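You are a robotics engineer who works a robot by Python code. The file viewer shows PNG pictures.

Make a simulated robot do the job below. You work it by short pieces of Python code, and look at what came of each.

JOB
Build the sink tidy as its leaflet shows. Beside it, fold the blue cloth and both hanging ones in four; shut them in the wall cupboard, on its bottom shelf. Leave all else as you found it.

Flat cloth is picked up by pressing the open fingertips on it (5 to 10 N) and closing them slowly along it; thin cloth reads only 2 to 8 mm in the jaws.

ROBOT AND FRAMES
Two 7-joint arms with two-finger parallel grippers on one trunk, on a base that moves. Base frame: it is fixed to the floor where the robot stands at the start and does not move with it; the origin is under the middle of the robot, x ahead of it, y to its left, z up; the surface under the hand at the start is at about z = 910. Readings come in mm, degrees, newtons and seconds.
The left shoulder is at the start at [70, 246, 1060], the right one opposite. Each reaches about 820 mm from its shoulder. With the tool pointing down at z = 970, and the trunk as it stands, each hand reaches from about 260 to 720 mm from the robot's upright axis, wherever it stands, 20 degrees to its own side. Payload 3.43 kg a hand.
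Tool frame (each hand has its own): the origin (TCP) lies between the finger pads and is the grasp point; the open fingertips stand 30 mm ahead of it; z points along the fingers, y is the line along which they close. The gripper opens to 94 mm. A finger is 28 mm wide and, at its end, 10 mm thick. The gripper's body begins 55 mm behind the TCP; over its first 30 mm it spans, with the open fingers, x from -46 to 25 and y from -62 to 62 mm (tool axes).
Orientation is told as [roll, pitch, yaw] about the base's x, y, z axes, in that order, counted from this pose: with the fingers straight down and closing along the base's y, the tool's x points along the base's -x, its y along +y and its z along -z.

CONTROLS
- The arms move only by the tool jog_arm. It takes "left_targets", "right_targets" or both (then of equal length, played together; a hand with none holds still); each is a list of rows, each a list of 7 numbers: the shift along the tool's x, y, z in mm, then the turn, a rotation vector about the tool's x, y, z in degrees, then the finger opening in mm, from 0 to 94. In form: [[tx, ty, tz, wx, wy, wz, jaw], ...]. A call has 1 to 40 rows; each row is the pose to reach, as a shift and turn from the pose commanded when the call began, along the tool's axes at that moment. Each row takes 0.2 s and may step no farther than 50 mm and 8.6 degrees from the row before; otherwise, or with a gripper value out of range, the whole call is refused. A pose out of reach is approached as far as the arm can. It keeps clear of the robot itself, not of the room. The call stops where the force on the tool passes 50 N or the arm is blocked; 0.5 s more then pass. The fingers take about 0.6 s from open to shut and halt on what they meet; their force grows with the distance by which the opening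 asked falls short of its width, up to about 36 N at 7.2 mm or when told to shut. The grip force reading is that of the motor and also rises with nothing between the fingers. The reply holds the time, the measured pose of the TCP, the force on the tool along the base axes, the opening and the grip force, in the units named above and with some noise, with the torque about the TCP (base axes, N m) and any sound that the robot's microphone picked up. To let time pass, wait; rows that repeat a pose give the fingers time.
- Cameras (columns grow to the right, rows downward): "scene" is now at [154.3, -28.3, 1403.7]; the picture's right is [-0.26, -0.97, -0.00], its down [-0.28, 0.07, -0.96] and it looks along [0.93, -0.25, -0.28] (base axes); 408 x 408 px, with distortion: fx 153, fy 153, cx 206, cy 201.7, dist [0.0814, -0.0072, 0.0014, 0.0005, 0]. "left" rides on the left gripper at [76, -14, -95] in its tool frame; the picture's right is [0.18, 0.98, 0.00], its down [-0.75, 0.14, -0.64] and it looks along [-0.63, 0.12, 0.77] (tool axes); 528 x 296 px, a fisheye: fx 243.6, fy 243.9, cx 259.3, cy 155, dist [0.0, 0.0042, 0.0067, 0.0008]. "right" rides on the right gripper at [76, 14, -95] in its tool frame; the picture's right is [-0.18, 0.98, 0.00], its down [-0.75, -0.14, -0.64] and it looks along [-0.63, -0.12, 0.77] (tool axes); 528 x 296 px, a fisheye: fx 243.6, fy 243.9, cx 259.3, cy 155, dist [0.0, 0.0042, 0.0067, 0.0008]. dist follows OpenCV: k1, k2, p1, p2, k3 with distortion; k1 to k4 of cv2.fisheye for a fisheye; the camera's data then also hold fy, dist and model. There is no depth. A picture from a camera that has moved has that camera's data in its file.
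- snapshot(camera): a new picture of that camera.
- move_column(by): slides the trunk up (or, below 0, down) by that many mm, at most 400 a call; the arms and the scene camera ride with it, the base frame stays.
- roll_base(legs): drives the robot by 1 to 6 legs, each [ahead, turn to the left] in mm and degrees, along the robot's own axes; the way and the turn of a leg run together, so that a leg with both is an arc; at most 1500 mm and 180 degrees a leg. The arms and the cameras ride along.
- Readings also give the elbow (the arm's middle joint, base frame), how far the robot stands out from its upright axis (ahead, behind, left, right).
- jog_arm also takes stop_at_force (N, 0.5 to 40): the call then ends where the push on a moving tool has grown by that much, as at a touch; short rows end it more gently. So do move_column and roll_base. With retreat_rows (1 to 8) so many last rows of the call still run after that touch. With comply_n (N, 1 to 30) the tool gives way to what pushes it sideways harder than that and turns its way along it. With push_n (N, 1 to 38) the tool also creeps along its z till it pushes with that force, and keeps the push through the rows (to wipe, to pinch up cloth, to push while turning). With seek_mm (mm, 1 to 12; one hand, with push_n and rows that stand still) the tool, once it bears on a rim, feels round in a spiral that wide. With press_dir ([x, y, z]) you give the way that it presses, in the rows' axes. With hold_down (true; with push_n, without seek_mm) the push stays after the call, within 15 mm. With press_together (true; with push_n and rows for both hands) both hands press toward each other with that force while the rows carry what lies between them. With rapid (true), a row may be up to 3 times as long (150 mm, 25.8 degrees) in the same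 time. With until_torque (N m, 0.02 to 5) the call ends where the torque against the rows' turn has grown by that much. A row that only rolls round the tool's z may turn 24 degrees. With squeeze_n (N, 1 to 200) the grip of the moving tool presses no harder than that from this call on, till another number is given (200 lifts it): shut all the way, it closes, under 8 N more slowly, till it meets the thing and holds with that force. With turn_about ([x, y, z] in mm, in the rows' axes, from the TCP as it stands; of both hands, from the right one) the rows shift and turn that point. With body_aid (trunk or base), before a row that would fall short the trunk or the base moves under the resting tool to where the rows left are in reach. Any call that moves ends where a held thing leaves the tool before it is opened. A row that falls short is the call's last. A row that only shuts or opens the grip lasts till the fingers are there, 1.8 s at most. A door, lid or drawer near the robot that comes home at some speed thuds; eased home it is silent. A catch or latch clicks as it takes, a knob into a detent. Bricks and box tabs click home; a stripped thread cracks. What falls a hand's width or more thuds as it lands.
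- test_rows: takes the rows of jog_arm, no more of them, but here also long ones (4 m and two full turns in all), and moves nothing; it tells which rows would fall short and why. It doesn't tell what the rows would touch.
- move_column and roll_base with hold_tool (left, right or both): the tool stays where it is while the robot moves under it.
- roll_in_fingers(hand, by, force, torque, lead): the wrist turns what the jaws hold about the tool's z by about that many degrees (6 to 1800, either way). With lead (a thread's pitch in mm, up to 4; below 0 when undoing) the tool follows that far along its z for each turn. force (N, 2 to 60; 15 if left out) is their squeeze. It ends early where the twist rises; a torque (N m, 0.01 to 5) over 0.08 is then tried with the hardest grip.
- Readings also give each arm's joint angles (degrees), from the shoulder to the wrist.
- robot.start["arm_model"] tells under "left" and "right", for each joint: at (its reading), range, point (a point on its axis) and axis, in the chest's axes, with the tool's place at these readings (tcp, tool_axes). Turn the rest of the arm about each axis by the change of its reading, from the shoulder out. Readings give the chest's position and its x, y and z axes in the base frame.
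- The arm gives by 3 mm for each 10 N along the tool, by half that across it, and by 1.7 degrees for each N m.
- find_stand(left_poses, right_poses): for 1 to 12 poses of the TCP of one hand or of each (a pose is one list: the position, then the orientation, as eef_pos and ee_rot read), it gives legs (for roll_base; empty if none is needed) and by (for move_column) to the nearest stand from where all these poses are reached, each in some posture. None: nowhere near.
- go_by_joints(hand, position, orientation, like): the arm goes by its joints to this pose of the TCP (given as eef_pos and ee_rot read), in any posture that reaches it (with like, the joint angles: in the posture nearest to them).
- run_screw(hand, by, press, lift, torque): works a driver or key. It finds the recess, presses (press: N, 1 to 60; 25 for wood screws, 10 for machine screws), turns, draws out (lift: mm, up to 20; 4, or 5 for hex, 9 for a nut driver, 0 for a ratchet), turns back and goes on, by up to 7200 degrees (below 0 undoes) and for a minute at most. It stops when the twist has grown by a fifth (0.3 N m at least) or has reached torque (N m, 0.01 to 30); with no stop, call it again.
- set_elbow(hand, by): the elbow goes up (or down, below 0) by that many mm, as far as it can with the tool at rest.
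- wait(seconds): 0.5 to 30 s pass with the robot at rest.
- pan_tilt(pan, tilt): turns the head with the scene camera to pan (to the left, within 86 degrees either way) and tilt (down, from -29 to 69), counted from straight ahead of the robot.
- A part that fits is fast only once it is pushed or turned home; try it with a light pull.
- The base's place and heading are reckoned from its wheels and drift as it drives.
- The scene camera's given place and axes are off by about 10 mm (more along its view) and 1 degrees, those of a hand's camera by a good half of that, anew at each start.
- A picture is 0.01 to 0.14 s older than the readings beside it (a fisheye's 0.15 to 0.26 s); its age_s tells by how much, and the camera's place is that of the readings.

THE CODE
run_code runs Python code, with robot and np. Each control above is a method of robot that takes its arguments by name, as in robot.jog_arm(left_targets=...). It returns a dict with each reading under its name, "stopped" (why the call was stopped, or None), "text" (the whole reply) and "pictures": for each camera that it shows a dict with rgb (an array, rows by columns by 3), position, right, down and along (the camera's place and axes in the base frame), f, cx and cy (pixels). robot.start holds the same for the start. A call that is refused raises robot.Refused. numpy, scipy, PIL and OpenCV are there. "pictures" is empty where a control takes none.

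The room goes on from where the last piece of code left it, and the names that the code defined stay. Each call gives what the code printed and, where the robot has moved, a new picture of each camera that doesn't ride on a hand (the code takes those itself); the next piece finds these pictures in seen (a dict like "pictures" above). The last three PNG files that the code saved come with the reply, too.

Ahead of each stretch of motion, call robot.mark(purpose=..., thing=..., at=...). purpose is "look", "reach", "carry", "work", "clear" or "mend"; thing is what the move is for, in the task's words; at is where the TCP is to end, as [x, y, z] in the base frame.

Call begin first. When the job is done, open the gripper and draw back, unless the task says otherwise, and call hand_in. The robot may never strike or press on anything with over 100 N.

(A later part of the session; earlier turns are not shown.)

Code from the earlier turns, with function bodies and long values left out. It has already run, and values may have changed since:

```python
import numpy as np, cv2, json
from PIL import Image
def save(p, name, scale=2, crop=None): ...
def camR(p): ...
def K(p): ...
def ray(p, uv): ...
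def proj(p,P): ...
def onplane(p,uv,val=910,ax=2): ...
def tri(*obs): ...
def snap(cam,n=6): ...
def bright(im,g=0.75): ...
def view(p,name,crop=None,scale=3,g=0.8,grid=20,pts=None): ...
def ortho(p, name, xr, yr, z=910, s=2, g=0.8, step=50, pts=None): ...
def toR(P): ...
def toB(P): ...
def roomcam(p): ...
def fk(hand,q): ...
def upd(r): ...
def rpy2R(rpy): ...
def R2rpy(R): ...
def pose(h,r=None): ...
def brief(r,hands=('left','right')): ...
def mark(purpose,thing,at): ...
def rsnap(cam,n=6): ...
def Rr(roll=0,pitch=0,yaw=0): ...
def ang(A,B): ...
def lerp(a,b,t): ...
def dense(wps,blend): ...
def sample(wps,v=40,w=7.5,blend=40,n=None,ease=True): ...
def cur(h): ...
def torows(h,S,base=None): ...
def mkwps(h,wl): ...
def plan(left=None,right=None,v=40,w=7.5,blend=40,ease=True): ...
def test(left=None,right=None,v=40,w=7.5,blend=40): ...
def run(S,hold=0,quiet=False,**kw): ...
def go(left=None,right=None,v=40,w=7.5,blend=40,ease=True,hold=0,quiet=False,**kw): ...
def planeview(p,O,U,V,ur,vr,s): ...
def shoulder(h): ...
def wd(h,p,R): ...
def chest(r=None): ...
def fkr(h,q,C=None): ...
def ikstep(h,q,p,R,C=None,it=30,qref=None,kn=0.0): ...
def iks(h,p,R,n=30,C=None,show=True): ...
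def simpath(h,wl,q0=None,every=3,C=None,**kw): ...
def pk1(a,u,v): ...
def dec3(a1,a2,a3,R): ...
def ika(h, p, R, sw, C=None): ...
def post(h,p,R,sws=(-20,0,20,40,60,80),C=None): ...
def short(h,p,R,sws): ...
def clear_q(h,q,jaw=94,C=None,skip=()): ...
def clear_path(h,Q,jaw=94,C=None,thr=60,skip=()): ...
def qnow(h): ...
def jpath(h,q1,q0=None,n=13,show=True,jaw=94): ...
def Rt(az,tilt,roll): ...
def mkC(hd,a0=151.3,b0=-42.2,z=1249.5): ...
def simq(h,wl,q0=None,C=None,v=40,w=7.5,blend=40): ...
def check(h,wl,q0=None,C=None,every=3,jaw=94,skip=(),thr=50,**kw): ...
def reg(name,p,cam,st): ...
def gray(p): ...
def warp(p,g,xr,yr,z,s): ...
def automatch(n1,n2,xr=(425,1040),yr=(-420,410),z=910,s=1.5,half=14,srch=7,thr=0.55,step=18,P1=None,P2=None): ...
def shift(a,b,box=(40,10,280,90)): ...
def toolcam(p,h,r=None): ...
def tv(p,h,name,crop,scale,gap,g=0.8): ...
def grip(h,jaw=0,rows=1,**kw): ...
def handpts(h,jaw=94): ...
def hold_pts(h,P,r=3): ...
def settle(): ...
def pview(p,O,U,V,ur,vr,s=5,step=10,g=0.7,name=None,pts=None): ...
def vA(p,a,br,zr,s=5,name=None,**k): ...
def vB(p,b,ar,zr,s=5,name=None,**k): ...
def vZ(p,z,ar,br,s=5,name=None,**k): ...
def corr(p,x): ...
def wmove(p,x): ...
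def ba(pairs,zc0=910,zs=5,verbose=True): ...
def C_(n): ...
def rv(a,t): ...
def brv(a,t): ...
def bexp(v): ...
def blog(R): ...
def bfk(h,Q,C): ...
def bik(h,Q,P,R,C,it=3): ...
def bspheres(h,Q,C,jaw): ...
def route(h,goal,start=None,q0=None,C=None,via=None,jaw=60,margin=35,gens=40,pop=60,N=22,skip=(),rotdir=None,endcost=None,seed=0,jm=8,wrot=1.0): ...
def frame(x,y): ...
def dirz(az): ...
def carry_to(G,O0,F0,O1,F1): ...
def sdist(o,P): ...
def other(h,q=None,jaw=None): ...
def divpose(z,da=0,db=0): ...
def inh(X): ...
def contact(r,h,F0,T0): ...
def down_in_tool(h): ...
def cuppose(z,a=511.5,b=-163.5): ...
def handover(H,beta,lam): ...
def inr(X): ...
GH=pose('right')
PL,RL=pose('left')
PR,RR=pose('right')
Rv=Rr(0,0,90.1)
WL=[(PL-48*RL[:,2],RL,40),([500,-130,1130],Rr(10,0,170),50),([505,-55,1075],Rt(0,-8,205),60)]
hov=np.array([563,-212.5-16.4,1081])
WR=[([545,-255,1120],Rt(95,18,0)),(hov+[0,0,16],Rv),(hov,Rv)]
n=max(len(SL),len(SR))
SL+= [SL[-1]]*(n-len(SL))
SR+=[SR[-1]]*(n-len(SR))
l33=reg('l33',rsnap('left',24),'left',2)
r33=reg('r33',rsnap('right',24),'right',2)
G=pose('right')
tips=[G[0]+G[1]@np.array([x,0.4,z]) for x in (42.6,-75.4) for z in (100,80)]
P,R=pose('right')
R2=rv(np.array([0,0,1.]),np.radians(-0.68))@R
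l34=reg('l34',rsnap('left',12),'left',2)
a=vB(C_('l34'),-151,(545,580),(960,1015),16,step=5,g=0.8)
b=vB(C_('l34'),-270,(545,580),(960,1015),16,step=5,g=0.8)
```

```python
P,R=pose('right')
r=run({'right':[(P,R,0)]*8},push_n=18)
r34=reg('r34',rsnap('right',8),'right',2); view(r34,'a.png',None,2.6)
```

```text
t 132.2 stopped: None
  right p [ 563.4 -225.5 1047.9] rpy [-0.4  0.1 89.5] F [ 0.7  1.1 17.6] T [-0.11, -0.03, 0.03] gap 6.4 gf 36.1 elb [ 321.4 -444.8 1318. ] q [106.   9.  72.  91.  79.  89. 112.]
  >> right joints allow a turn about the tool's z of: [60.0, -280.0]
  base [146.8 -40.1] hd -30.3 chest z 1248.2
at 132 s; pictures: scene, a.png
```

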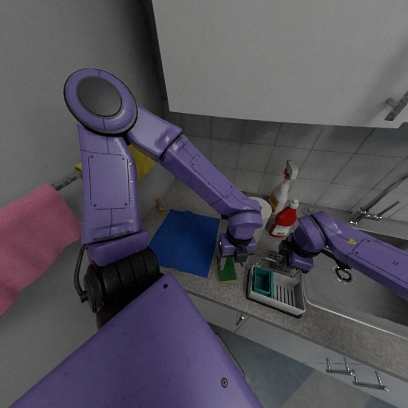

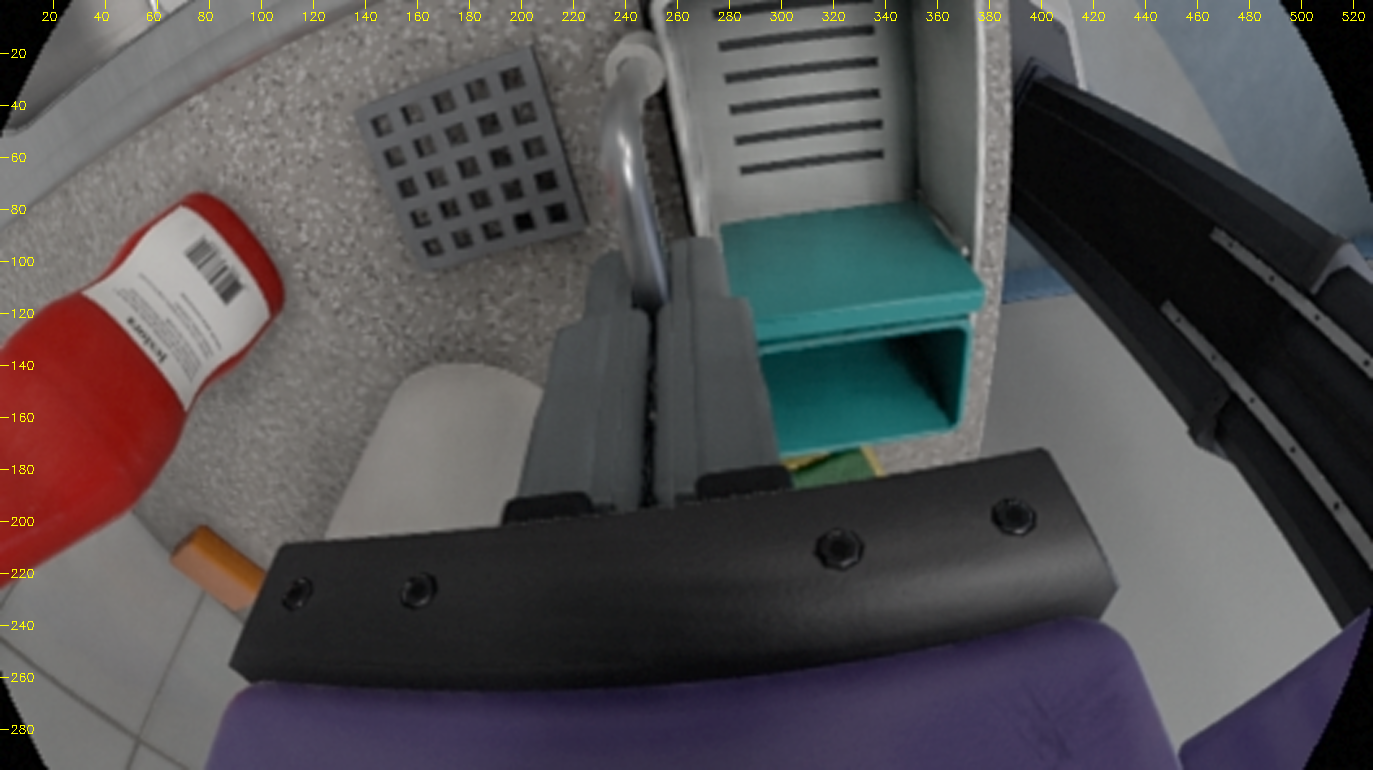

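```python
P,R=pose('right')
r=run({'right':[(P,R,0)]*6},push_n=30)
r35=reg('r35',rsnap('right',8),'right',2); l35=reg('l35',rsnap('left',8),'left',2)
print(shift(l34,l35,(330,50,420,150)), shift(l33,l35,(290,40,380,110)))
```

```text
t 133.7 stopped: None
  right p [ 564.7 -225.7 1042.9] rpy [-0.6 -0.1 89.5] F [ 1.6  0.3 25.5] T [-0.07, 0.03, 0.05] gap 6.4 gf 35.6 elb [ 322.4 -444.6 1314. ] q [105.   9.  72.  91.  79.  88. 112.]
  >> right joints allow a turn about the tool's z of: [60.0, -280.0]
  base [146.8 -40.1] hd -30.3 chest z 1248.3
   right off by [ 1.3 -0.2 -5. ]
[1.87, -1.83] [1.47, -1.17]
at 134 s; pictures: scene
```

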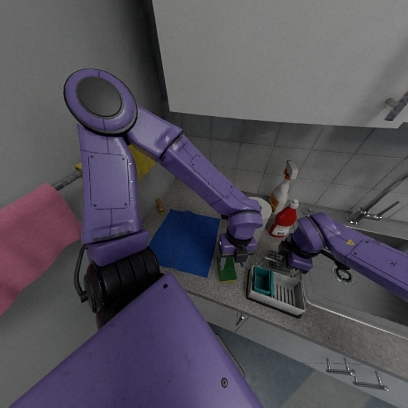

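```python
def two(a,b,name,crop,sc,g=0.8):
    ims=[cv2.resize(bright(p['rgb'],g)[crop[1]:crop[3],crop[0]:crop[2]],None,fx=sc,fy=sc,interpolation=cv2.INTER_CUBIC) for p in (a,b)]
    Image.fromarray(np.hstack(ims)).save(name)
two(l34,l35,'a.png',(290,40,480,220),4.2)
two(r34,r35,'b.png',(200,0,390,180),4.2)
```

```text
at 134 s; pictures: a.png, b.png
```

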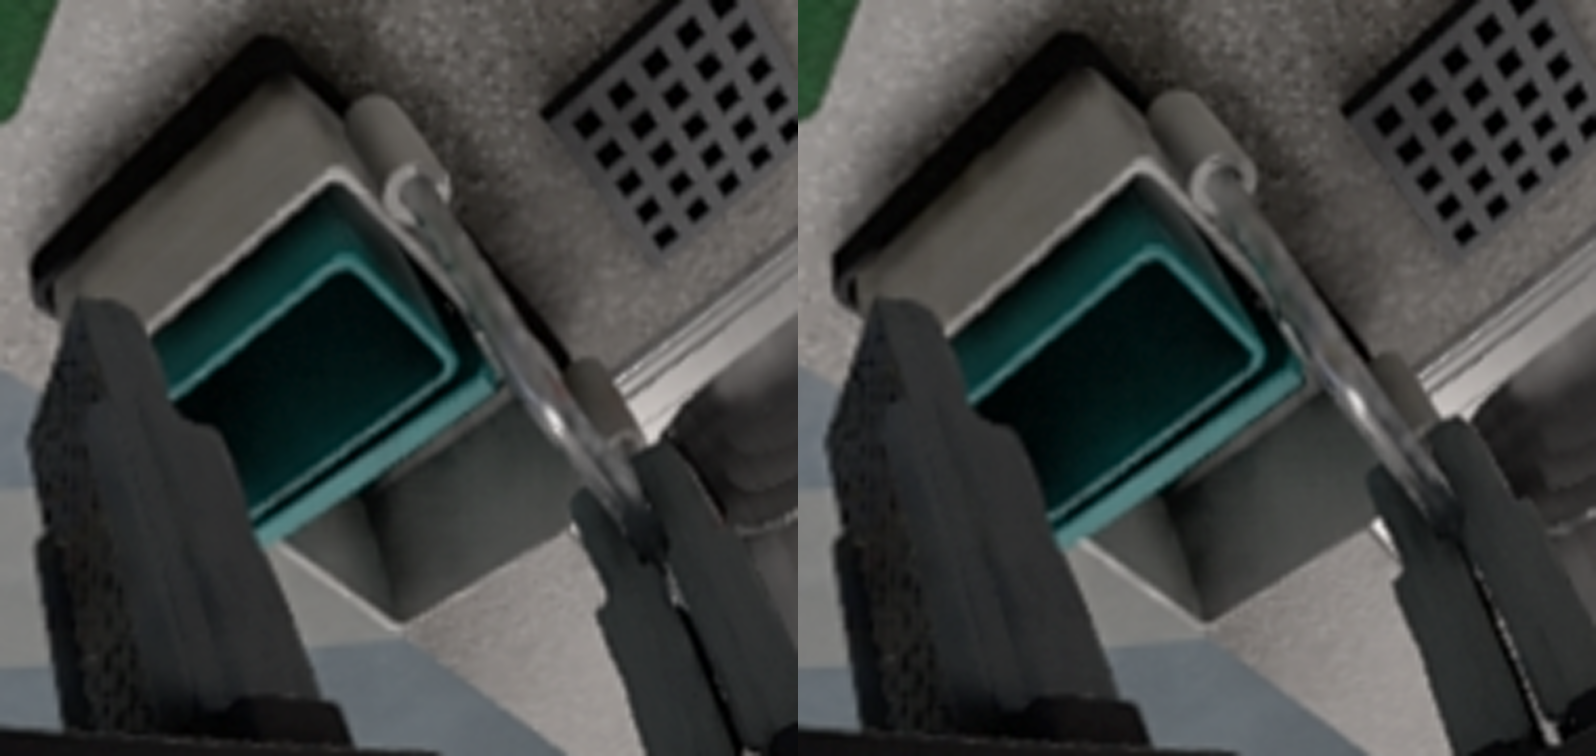

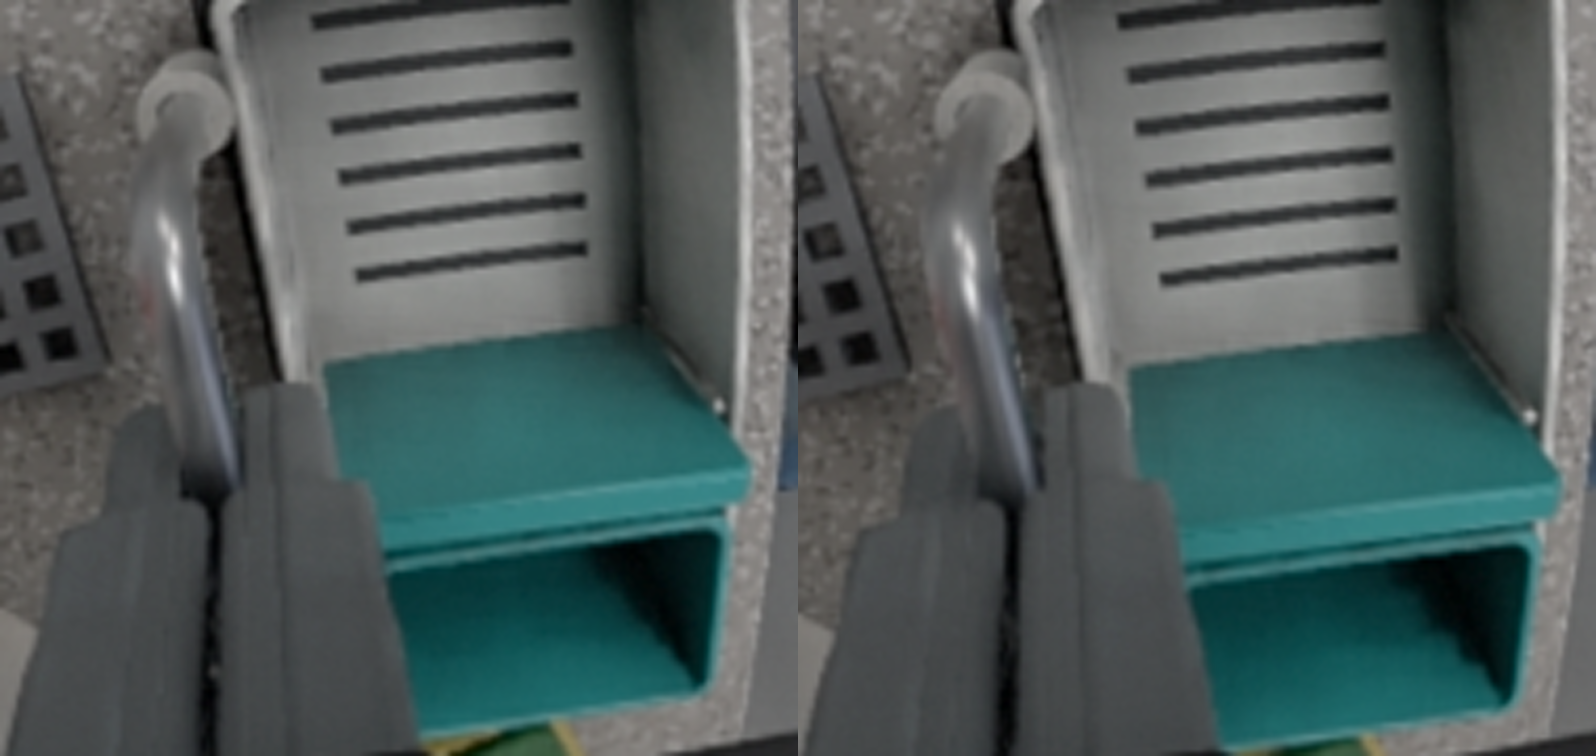

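```python
P,R=pose('right')
r=run({'right':[(P,R,0)]*6},push_n=35)
```

```text
t 135.2 stopped: None
  right p [ 564.9 -225.6 1042.2] rpy [-0.9  0.  89.4] F [ 2.4  0.1 35.6] T [-0.14, 0.01, 0.05] gap 6.4 gf 35.8 elb [ 322.4 -444.6 1314. ] q [105.   9.  72.  91.  79.  88. 112.]
  >> right joints allow a turn about the tool's z of: [60.0, -280.0]
  base [146.8 -40.1] hd -30.3 chest z 1248.3
at 135 s; pictures: scene
```

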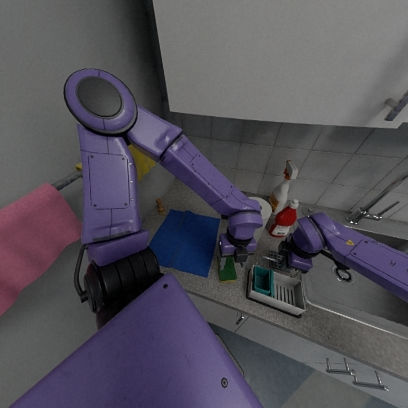

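```python
P,R=pose('right')
r=run({'right':[(P+[0,0,d],R,0) for d in (5,10,13.5,13.5,13.5)]})
print(r['right_mean force'])
r36=reg('r36',rsnap('right',8),'right',2); l36=reg('l36',rsnap('left',8),'left',2)
two(l35,l36,'a.png',(290,40,480,220),4.2)
two(r35,r36,'b.png',(200,0,390,180),4.2)
```

```text
t 136.3 stopped: None
  right p [ 564.2 -225.8 1043.1] rpy [-0.2  0.  89.5] F [0.5 2.  8.5] T [-0.1, -0.04, 0.01] gap 6.6 gf 35.5 elb [ 322.4 -444.6 1315. ] q [105.   9.  72.  91.  79.  88. 112.]
  >> right joints allow a turn about the tool's z of: [60.0, -280.0]
  base [146.8 -40.1] hd -30.3 chest z 1248.1
   right off by [ -0.7  -0.1 -12.6]
[0.57, 1.94, 9.18]
at 136 s; pictures: scene, a.png, b.png
```

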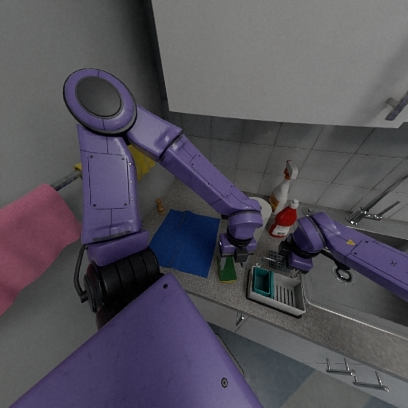

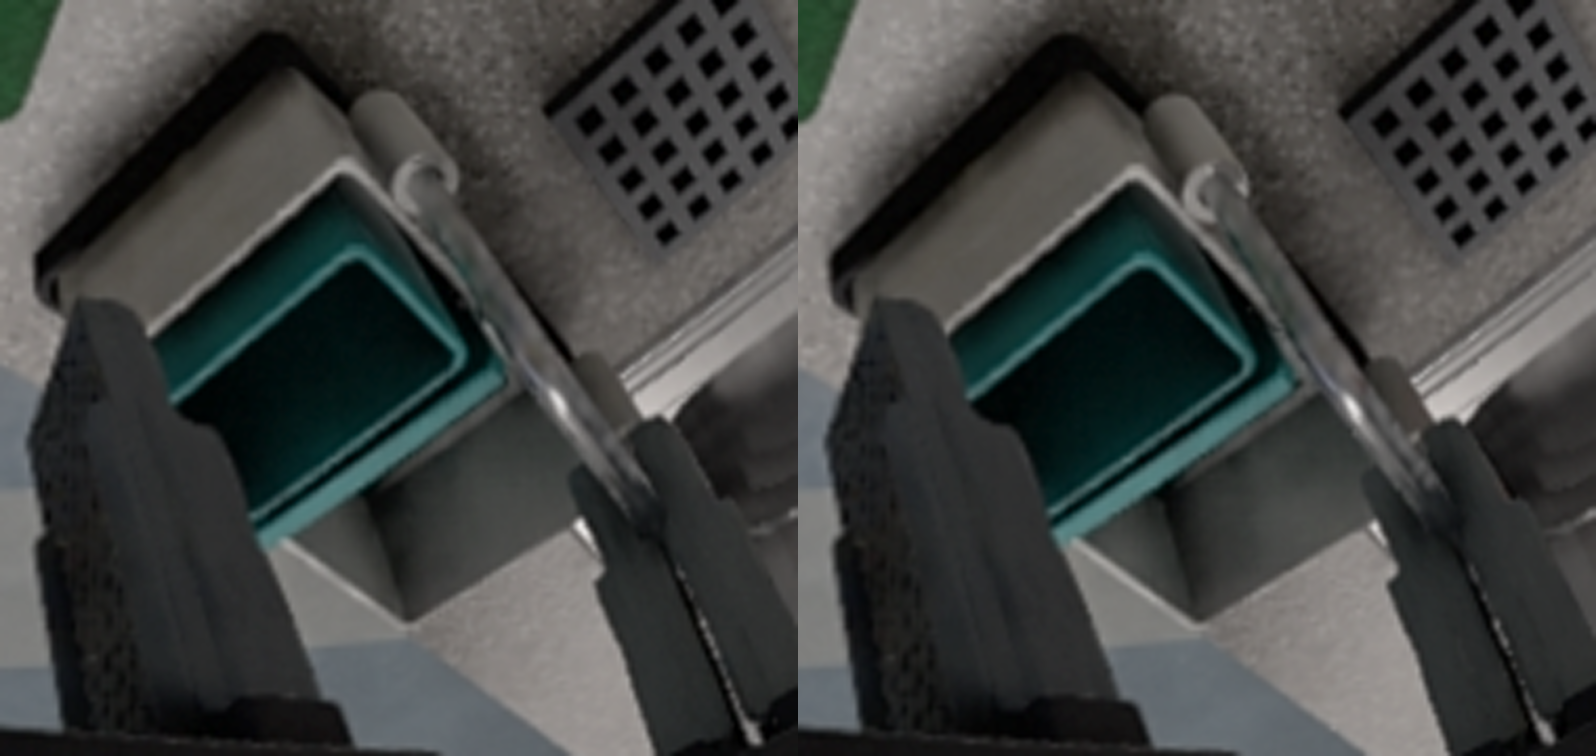

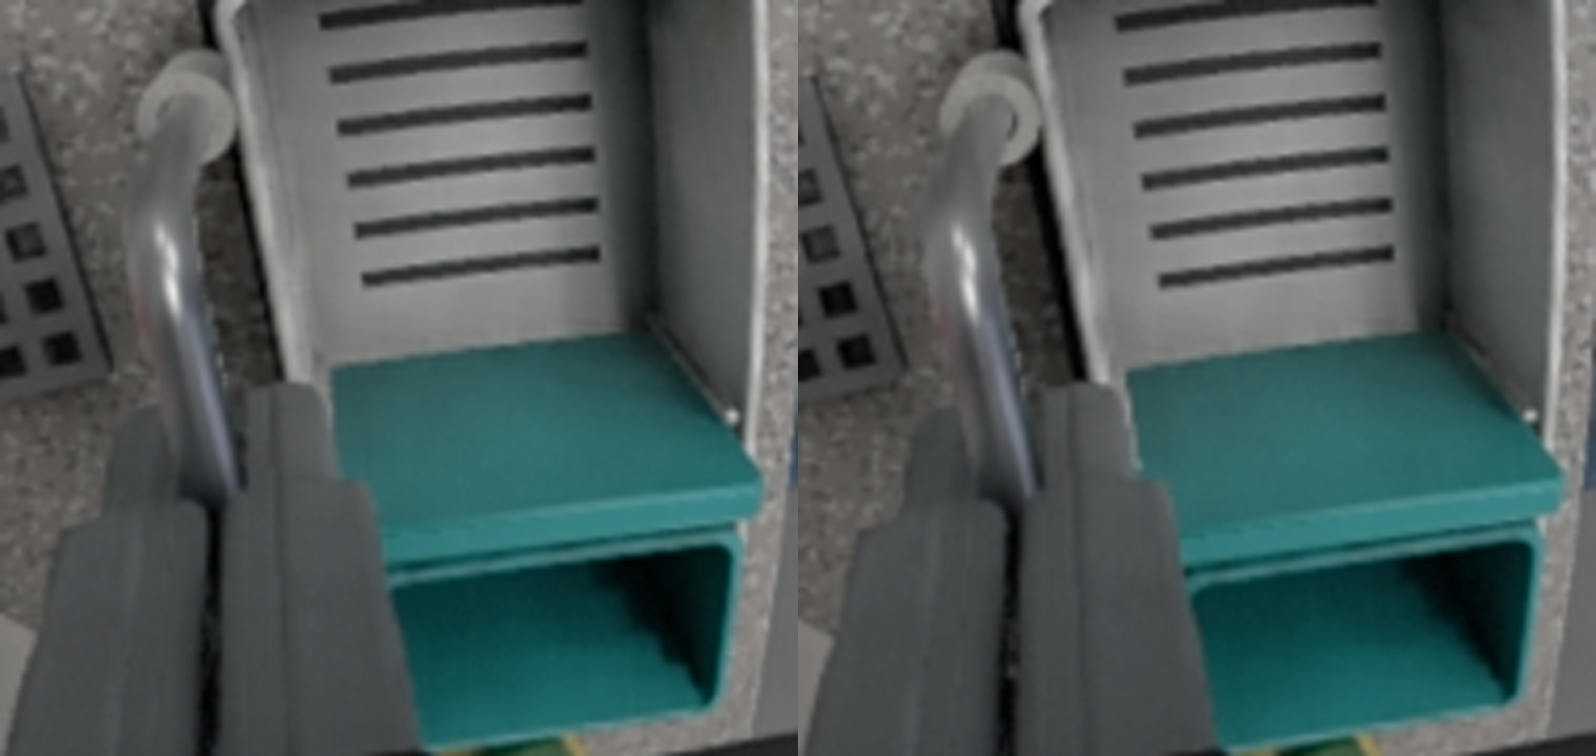

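```python
P,R=pose('right')
r=run({'right':[(P+[0,0,d],R,0) for d in (4,7.5,7.5,7.5)]})
print(r['right_mean force'])
r37=reg('r37',rsnap('right',8),'right',2); l37=reg('l37',rsnap('left',8),'left',2)
two(l36,l37,'a.png',(290,40,480,220),4.2)
print(shift(l36,l37,(340,60,400,110)))
```

```text
t 137.2 stopped: None
  right p [ 563.6 -227.3 1046.3] rpy [-0.1  0.  89.4] F [-0.   0.6 -0.8] T [-0.05, -0.05, -0.02] gap 6.4 gf 36.0 elb [ 321.6 -445.8 1317. ] q [106.   9.  72.  91.  79.  89. 112.]
  >> right joints allow a turn about the tool's z of: [60.0, -280.0]
  base [146.8 -40.1] hd -30.3 chest z 1248.1
   right off by [-0.6 -1.5 -4.3]
[0.59, 0.74, -0.82]
[0.06, 1.48]
at 137 s; pictures: scene, a.png
```

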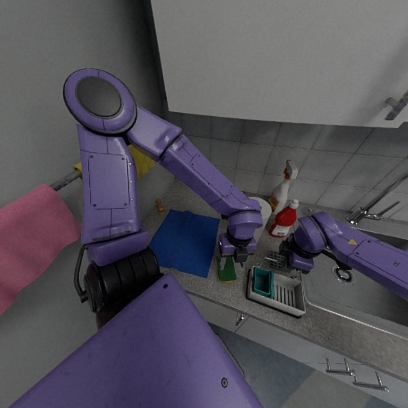

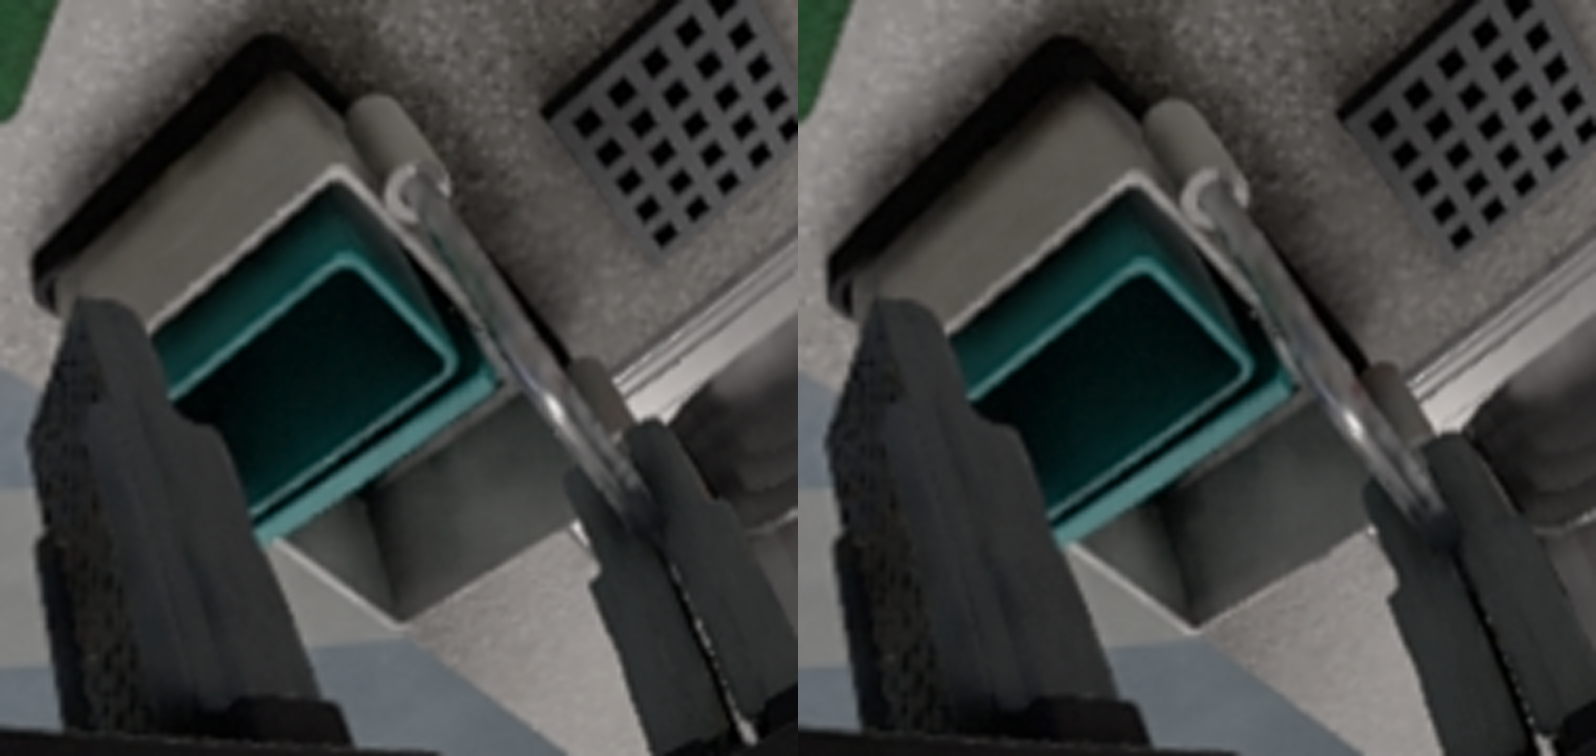

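```python
P,R=pose('right')
r=run({'right':[(P+[0,0,d],R,0) for d in (2,4.5,4.5,4.5)]})
print(r['right_mean force'])
r38=reg('r38',rsnap('right',8),'right',2); l38=reg('l38',rsnap('left',8),'left',2)
two(l37,l38,'a.png',(290,40,480,220),4.2)
print(shift(l37,l38,(340,60,400,110)))
```

```text
t 138.1 stopped: None
  right p [ 564.2 -227.2 1051.3] rpy [ 0.   0.  89.5] F [-0.5  1.  -0.7] T [-0.12, -0.02, -0.01] gap 6.6 gf 35.8 elb [ 320.4 -445.  1320. ] q [106.   9.  72.  91.  80.  89. 111.]
  >> right joints allow a turn about the tool's z of: [60.0, -280.0]
  base [146.8 -40.1] hd -30.3 chest z 1248.2
[-0.28, 0.9, -0.3]
[0.16, -0.32]
at 138 s; pictures: scene, a.png
```

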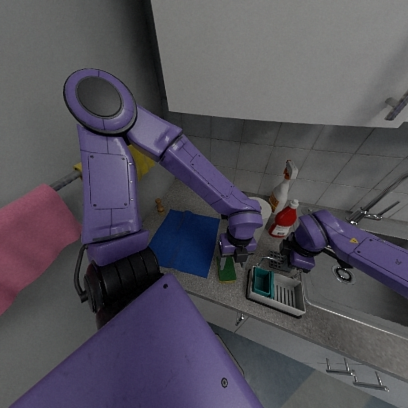

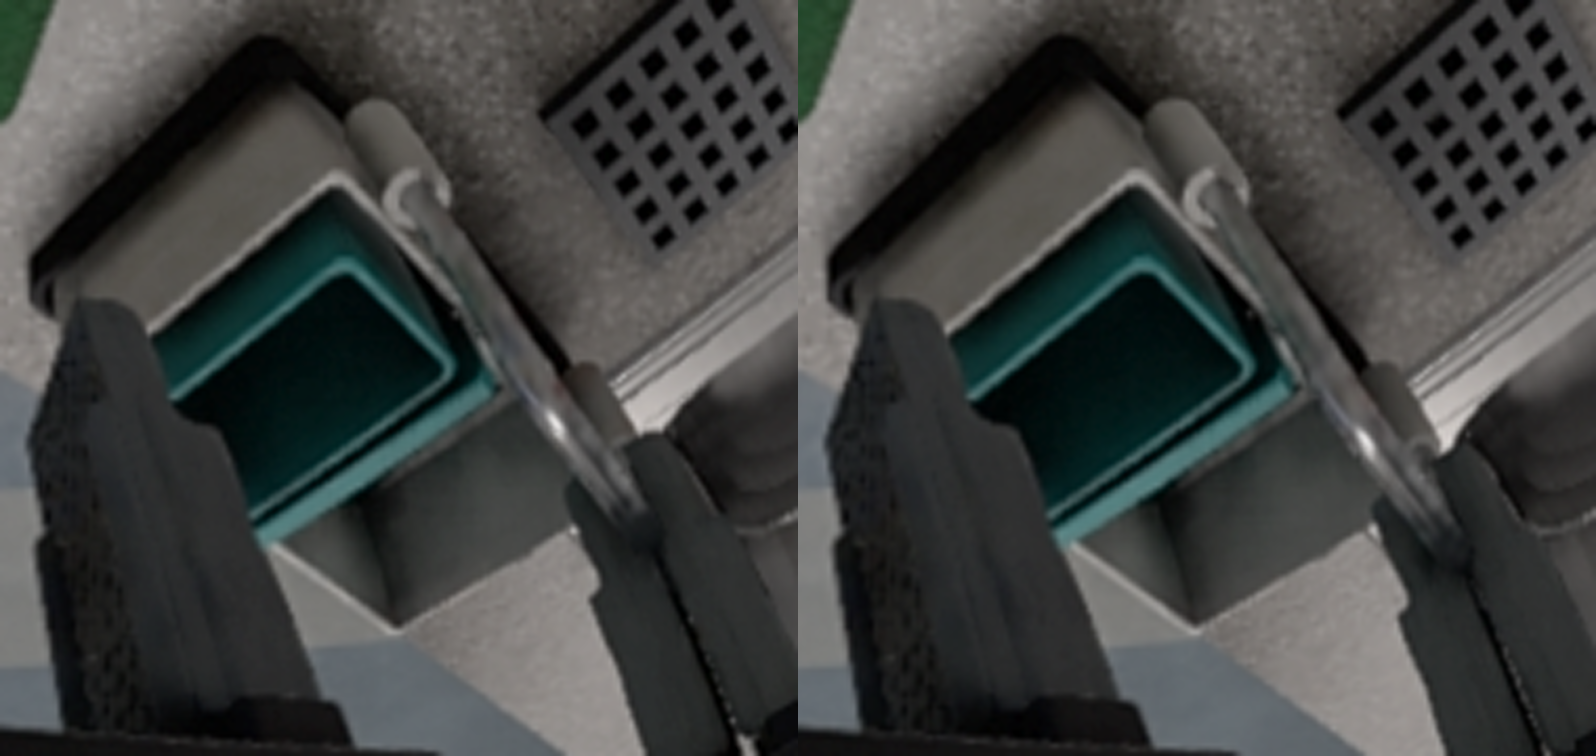

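```python
P,R=pose('right')
mark('work','rail',P+[0,0,-9])
r=go(right=[(P+[0,0,-14],R)],v=2,ease=False,stop_at_force=5)
```

```text
t 140.0 stopped: stopped in row 7 (right hand): the force on the tool changed by as much as was asked; the commanded pose now lies on the row's line, as far along as the tool got
  right p [ 564.5 -227.1 1043.4] rpy [ 0.1  0.1 89.4] F [-0.4  0.6  1.1] T [-0.12, -0.01, -0.02] gap 6.6 gf 36.4 elb [ 322.4 -444.6 1315. ] q [105.   9.  72.  91.  79.  89. 112.]
  >> right joints allow a turn about the tool's z of: [60.0, -280.0]
  >> stopped in row 7 (right hand): the force on the tool changed by as much as was asked; the commanded pose now lies on the row's line, as far along as the tool got
  base [146.8 -40.1] hd -30.3 chest z 1248.1
   right off by [0.3 0.1 6.1]
at 140 s; pictures: scene
```

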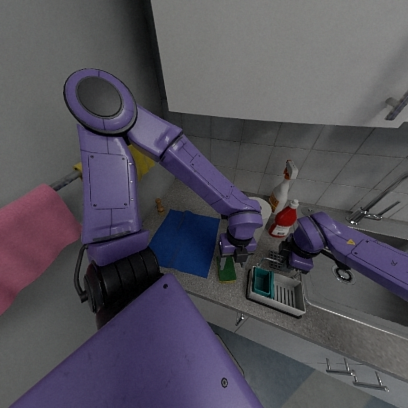

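```python
P,R=pose('right')
mark('mend','rail',P+[0,0,38])
r=go(right=[(P+[0,0,38],R)],v=12); settle()
l39=reg('l39',rsnap('left',16),'left',2); r39=reg('r39',rsnap('right',16),'right',2)
G=pose('right'); tips=[G[0]+G[1]@np.array([x,0.4,z]) for x in (42.6,-75.4) for z in (100,80)]; print(np.array(tips))
a=vB(C_('l39'),-152,(545,580),(960,1015),16,step=5,g=0.8,pts=tips[2:]); b=vB(C_('l39'),-270,(545,580),(960,1015),16,step=5,g=0.8,pts=tips[:2])
Image.fromarray(np.hstack([a,b])).save('b.png')
a=vZ(C_('r39'),974.5,(545,580),(-290,-250),18,step=5,g=1,pts=tips[:2]); b=vZ(C_('l39'),974.5,(545,580),(-180,-140),18,step=5,g=0.8,pts=tips[2:])
Image.fromarray(np.hstack([a,b])).save('c.png')
two(r33,r39,'a.png',(200,0,330,130),6)
```

```text
t 141.4 stopped: None
  right p [ 563.4 -227.3 1081.1] rpy [ 0.   0.  89.5] F [ 0.1  0.4 -1.1] T [-0.05, 0.01, -0.01] gap 6.6 gf 36.2 elb [ 315.3 -444.8 1335. ] q [109.  10.  74.  91.  81.  93. 109.]
  >> right joints allow a turn about the tool's z of: [60.0, -280.0]
  base [146.8 -40.1] hd -30.3 chest z 1248.2
[[ 562.9 -270.1  981.3]
 [ 562.9 -270.1 1001.3]
 [ 563.9 -152.1  981.3]
 [ 563.9 -152.1 1001.3]]
at 142 s; pictures: scene, b.png, c.png, a.png
```

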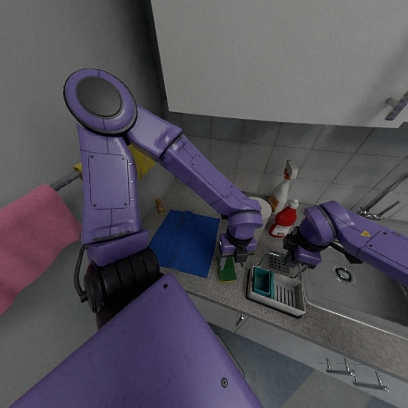

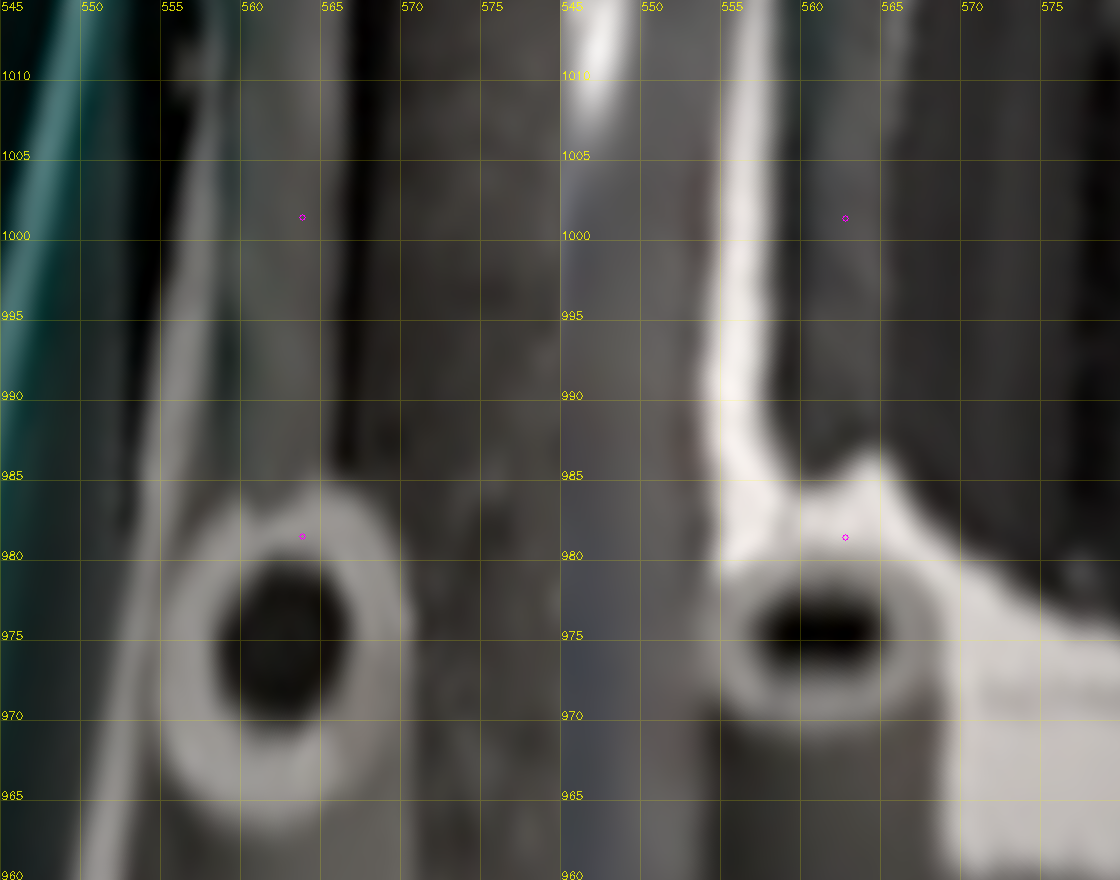

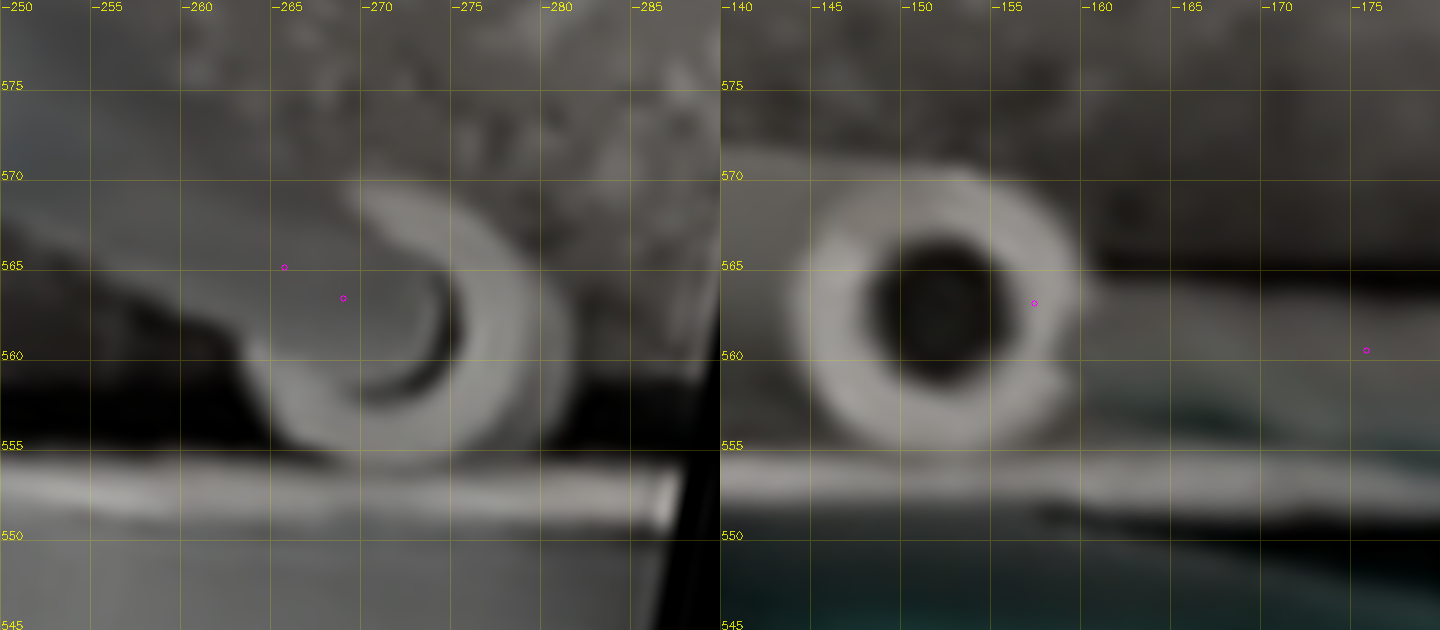

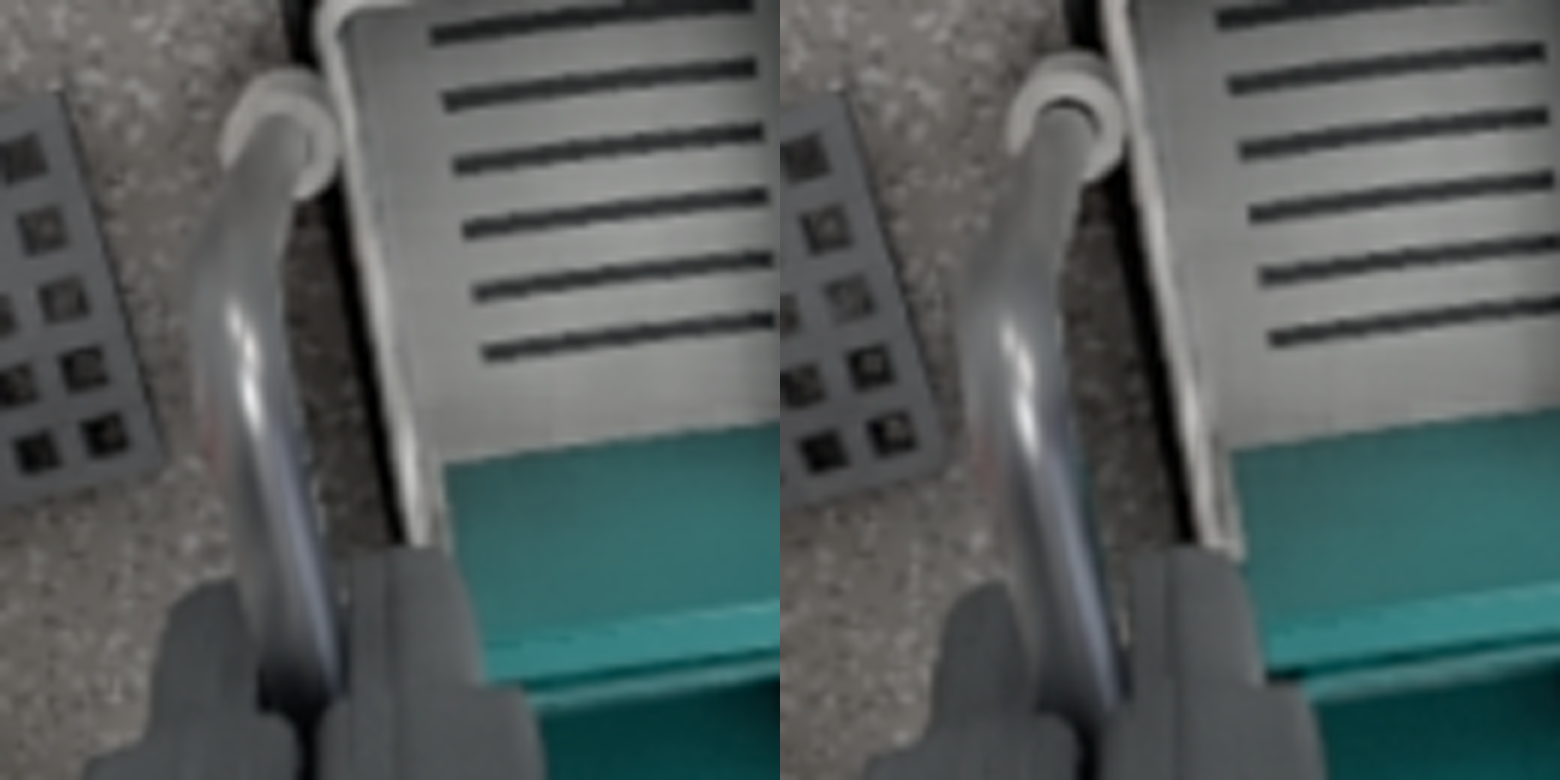

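```python
P,R=pose('right')
mark('work','rail',P+[0,-0.7,-38])
r=go(right=[(P+[0,-0.7,-2],R),(P+[0,-0.7,-44],R)],v=5,blend=1,ease=False,stop_at_force=10)
r40=reg('r40',rsnap('right',8),'right',2); l40=reg('l40',rsnap('left',8),'left',2)
two(l36,l40,'a.png',(290,40,480,220),4.2)
```

```text
t 144.6 stopped: stopped in row 9 (right hand): the force on the tool changed by as much as was asked; the commanded pose now lies on the row's line, as far along as the tool got
  right p [ 563.7 -227.2 1043.4] rpy [-0.2  0.1 89.4] F [ 0.1 -0.2  1.4] T [-0.01, 0.01, -0.01] gap 6.4 gf 36.5 elb [ 321.6 -445.8 1315. ] q [105.   9.  72.  91.  79.  89. 112.]
  >> right joints allow a turn about the tool's z of: [60.0, -280.0]
  >> stopped in row 9 (right hand): the force on the tool changed by as much as was asked; the commanded pose now lies on the row's line, as far along as the tool got
  base [146.8 -40.1] hd -30.3 chest z 1248.1
   right off by [0.  1.  6.1]
at 145 s; pictures: scene, a.png
```

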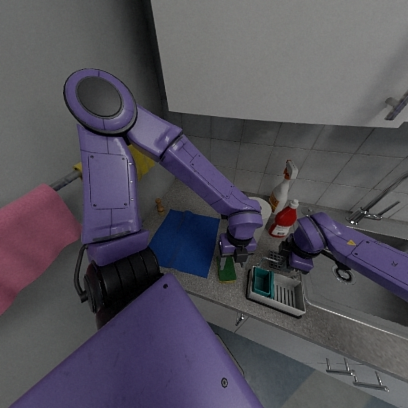

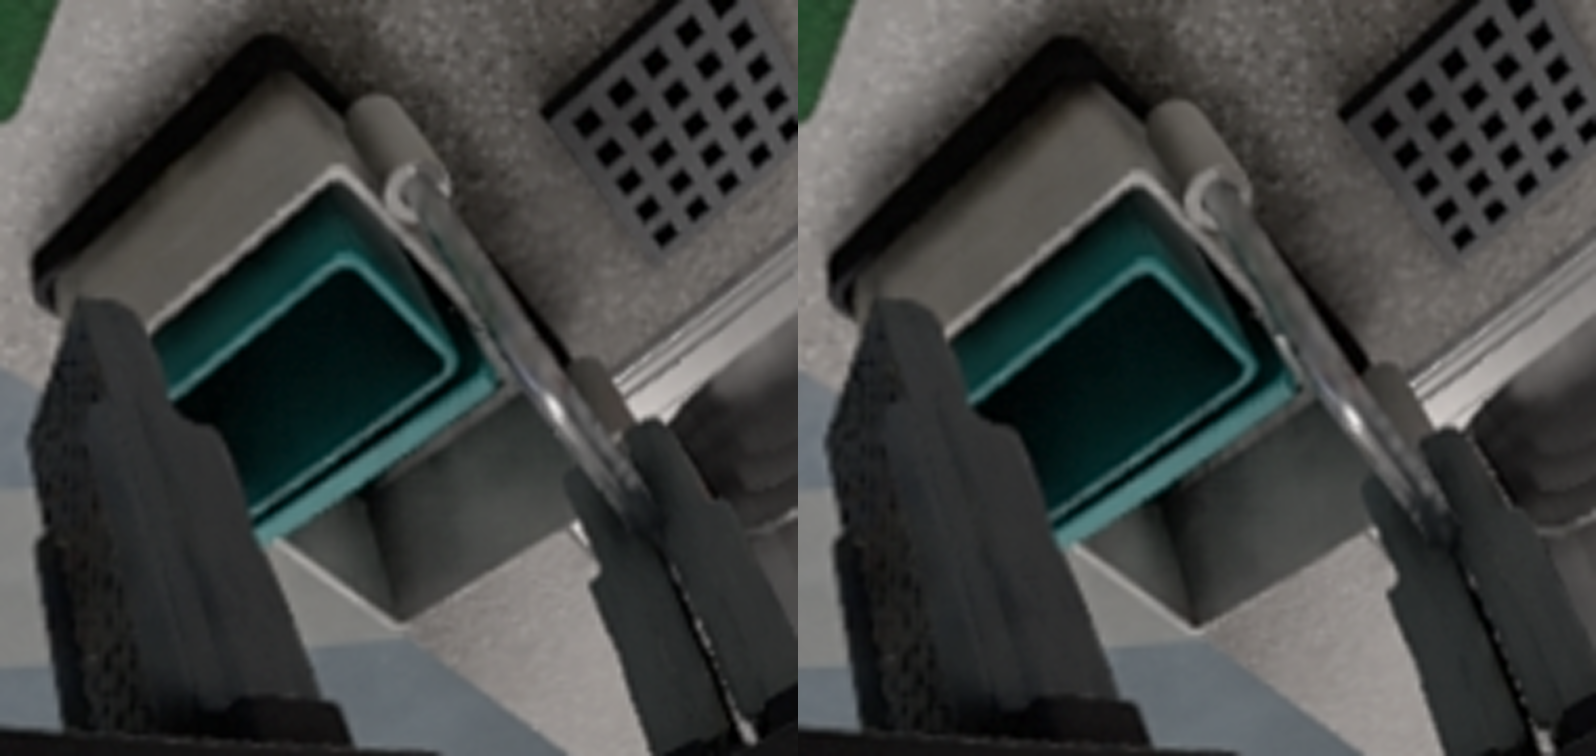

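```python
a=vB(C_('l12'),353,(690,770),(900,1020),7,g=0.8); b=vB(C_('l11'),353,(690,770),(900,1020),7,g=0.8); c=vB(C_('l10'),353,(690,770),(900,1020),7,g=0.8)
Image.fromarray(np.hstack([a,b,c])).save('a.png')
a=vZ(C_('r39'),916,(585,690),(-295,-185),7,g=0.8); b=vZ(C_('l39'),916,(585,690),(-295,-185),7,g=0.8)
Image.fromarray(np.hstack([a,b])).save('b.png')
a=vZ(C_('l16'),910,(690,770),(310,400),7,g=0.8); b=vZ(C_('l12'),910,(690,770),(310,400),7,g=0.8)
Image.fromarray(np.hstack([a,b])).save('c.png')
```

```text
at 145 s; pictures: a.png, b.png, c.png
```

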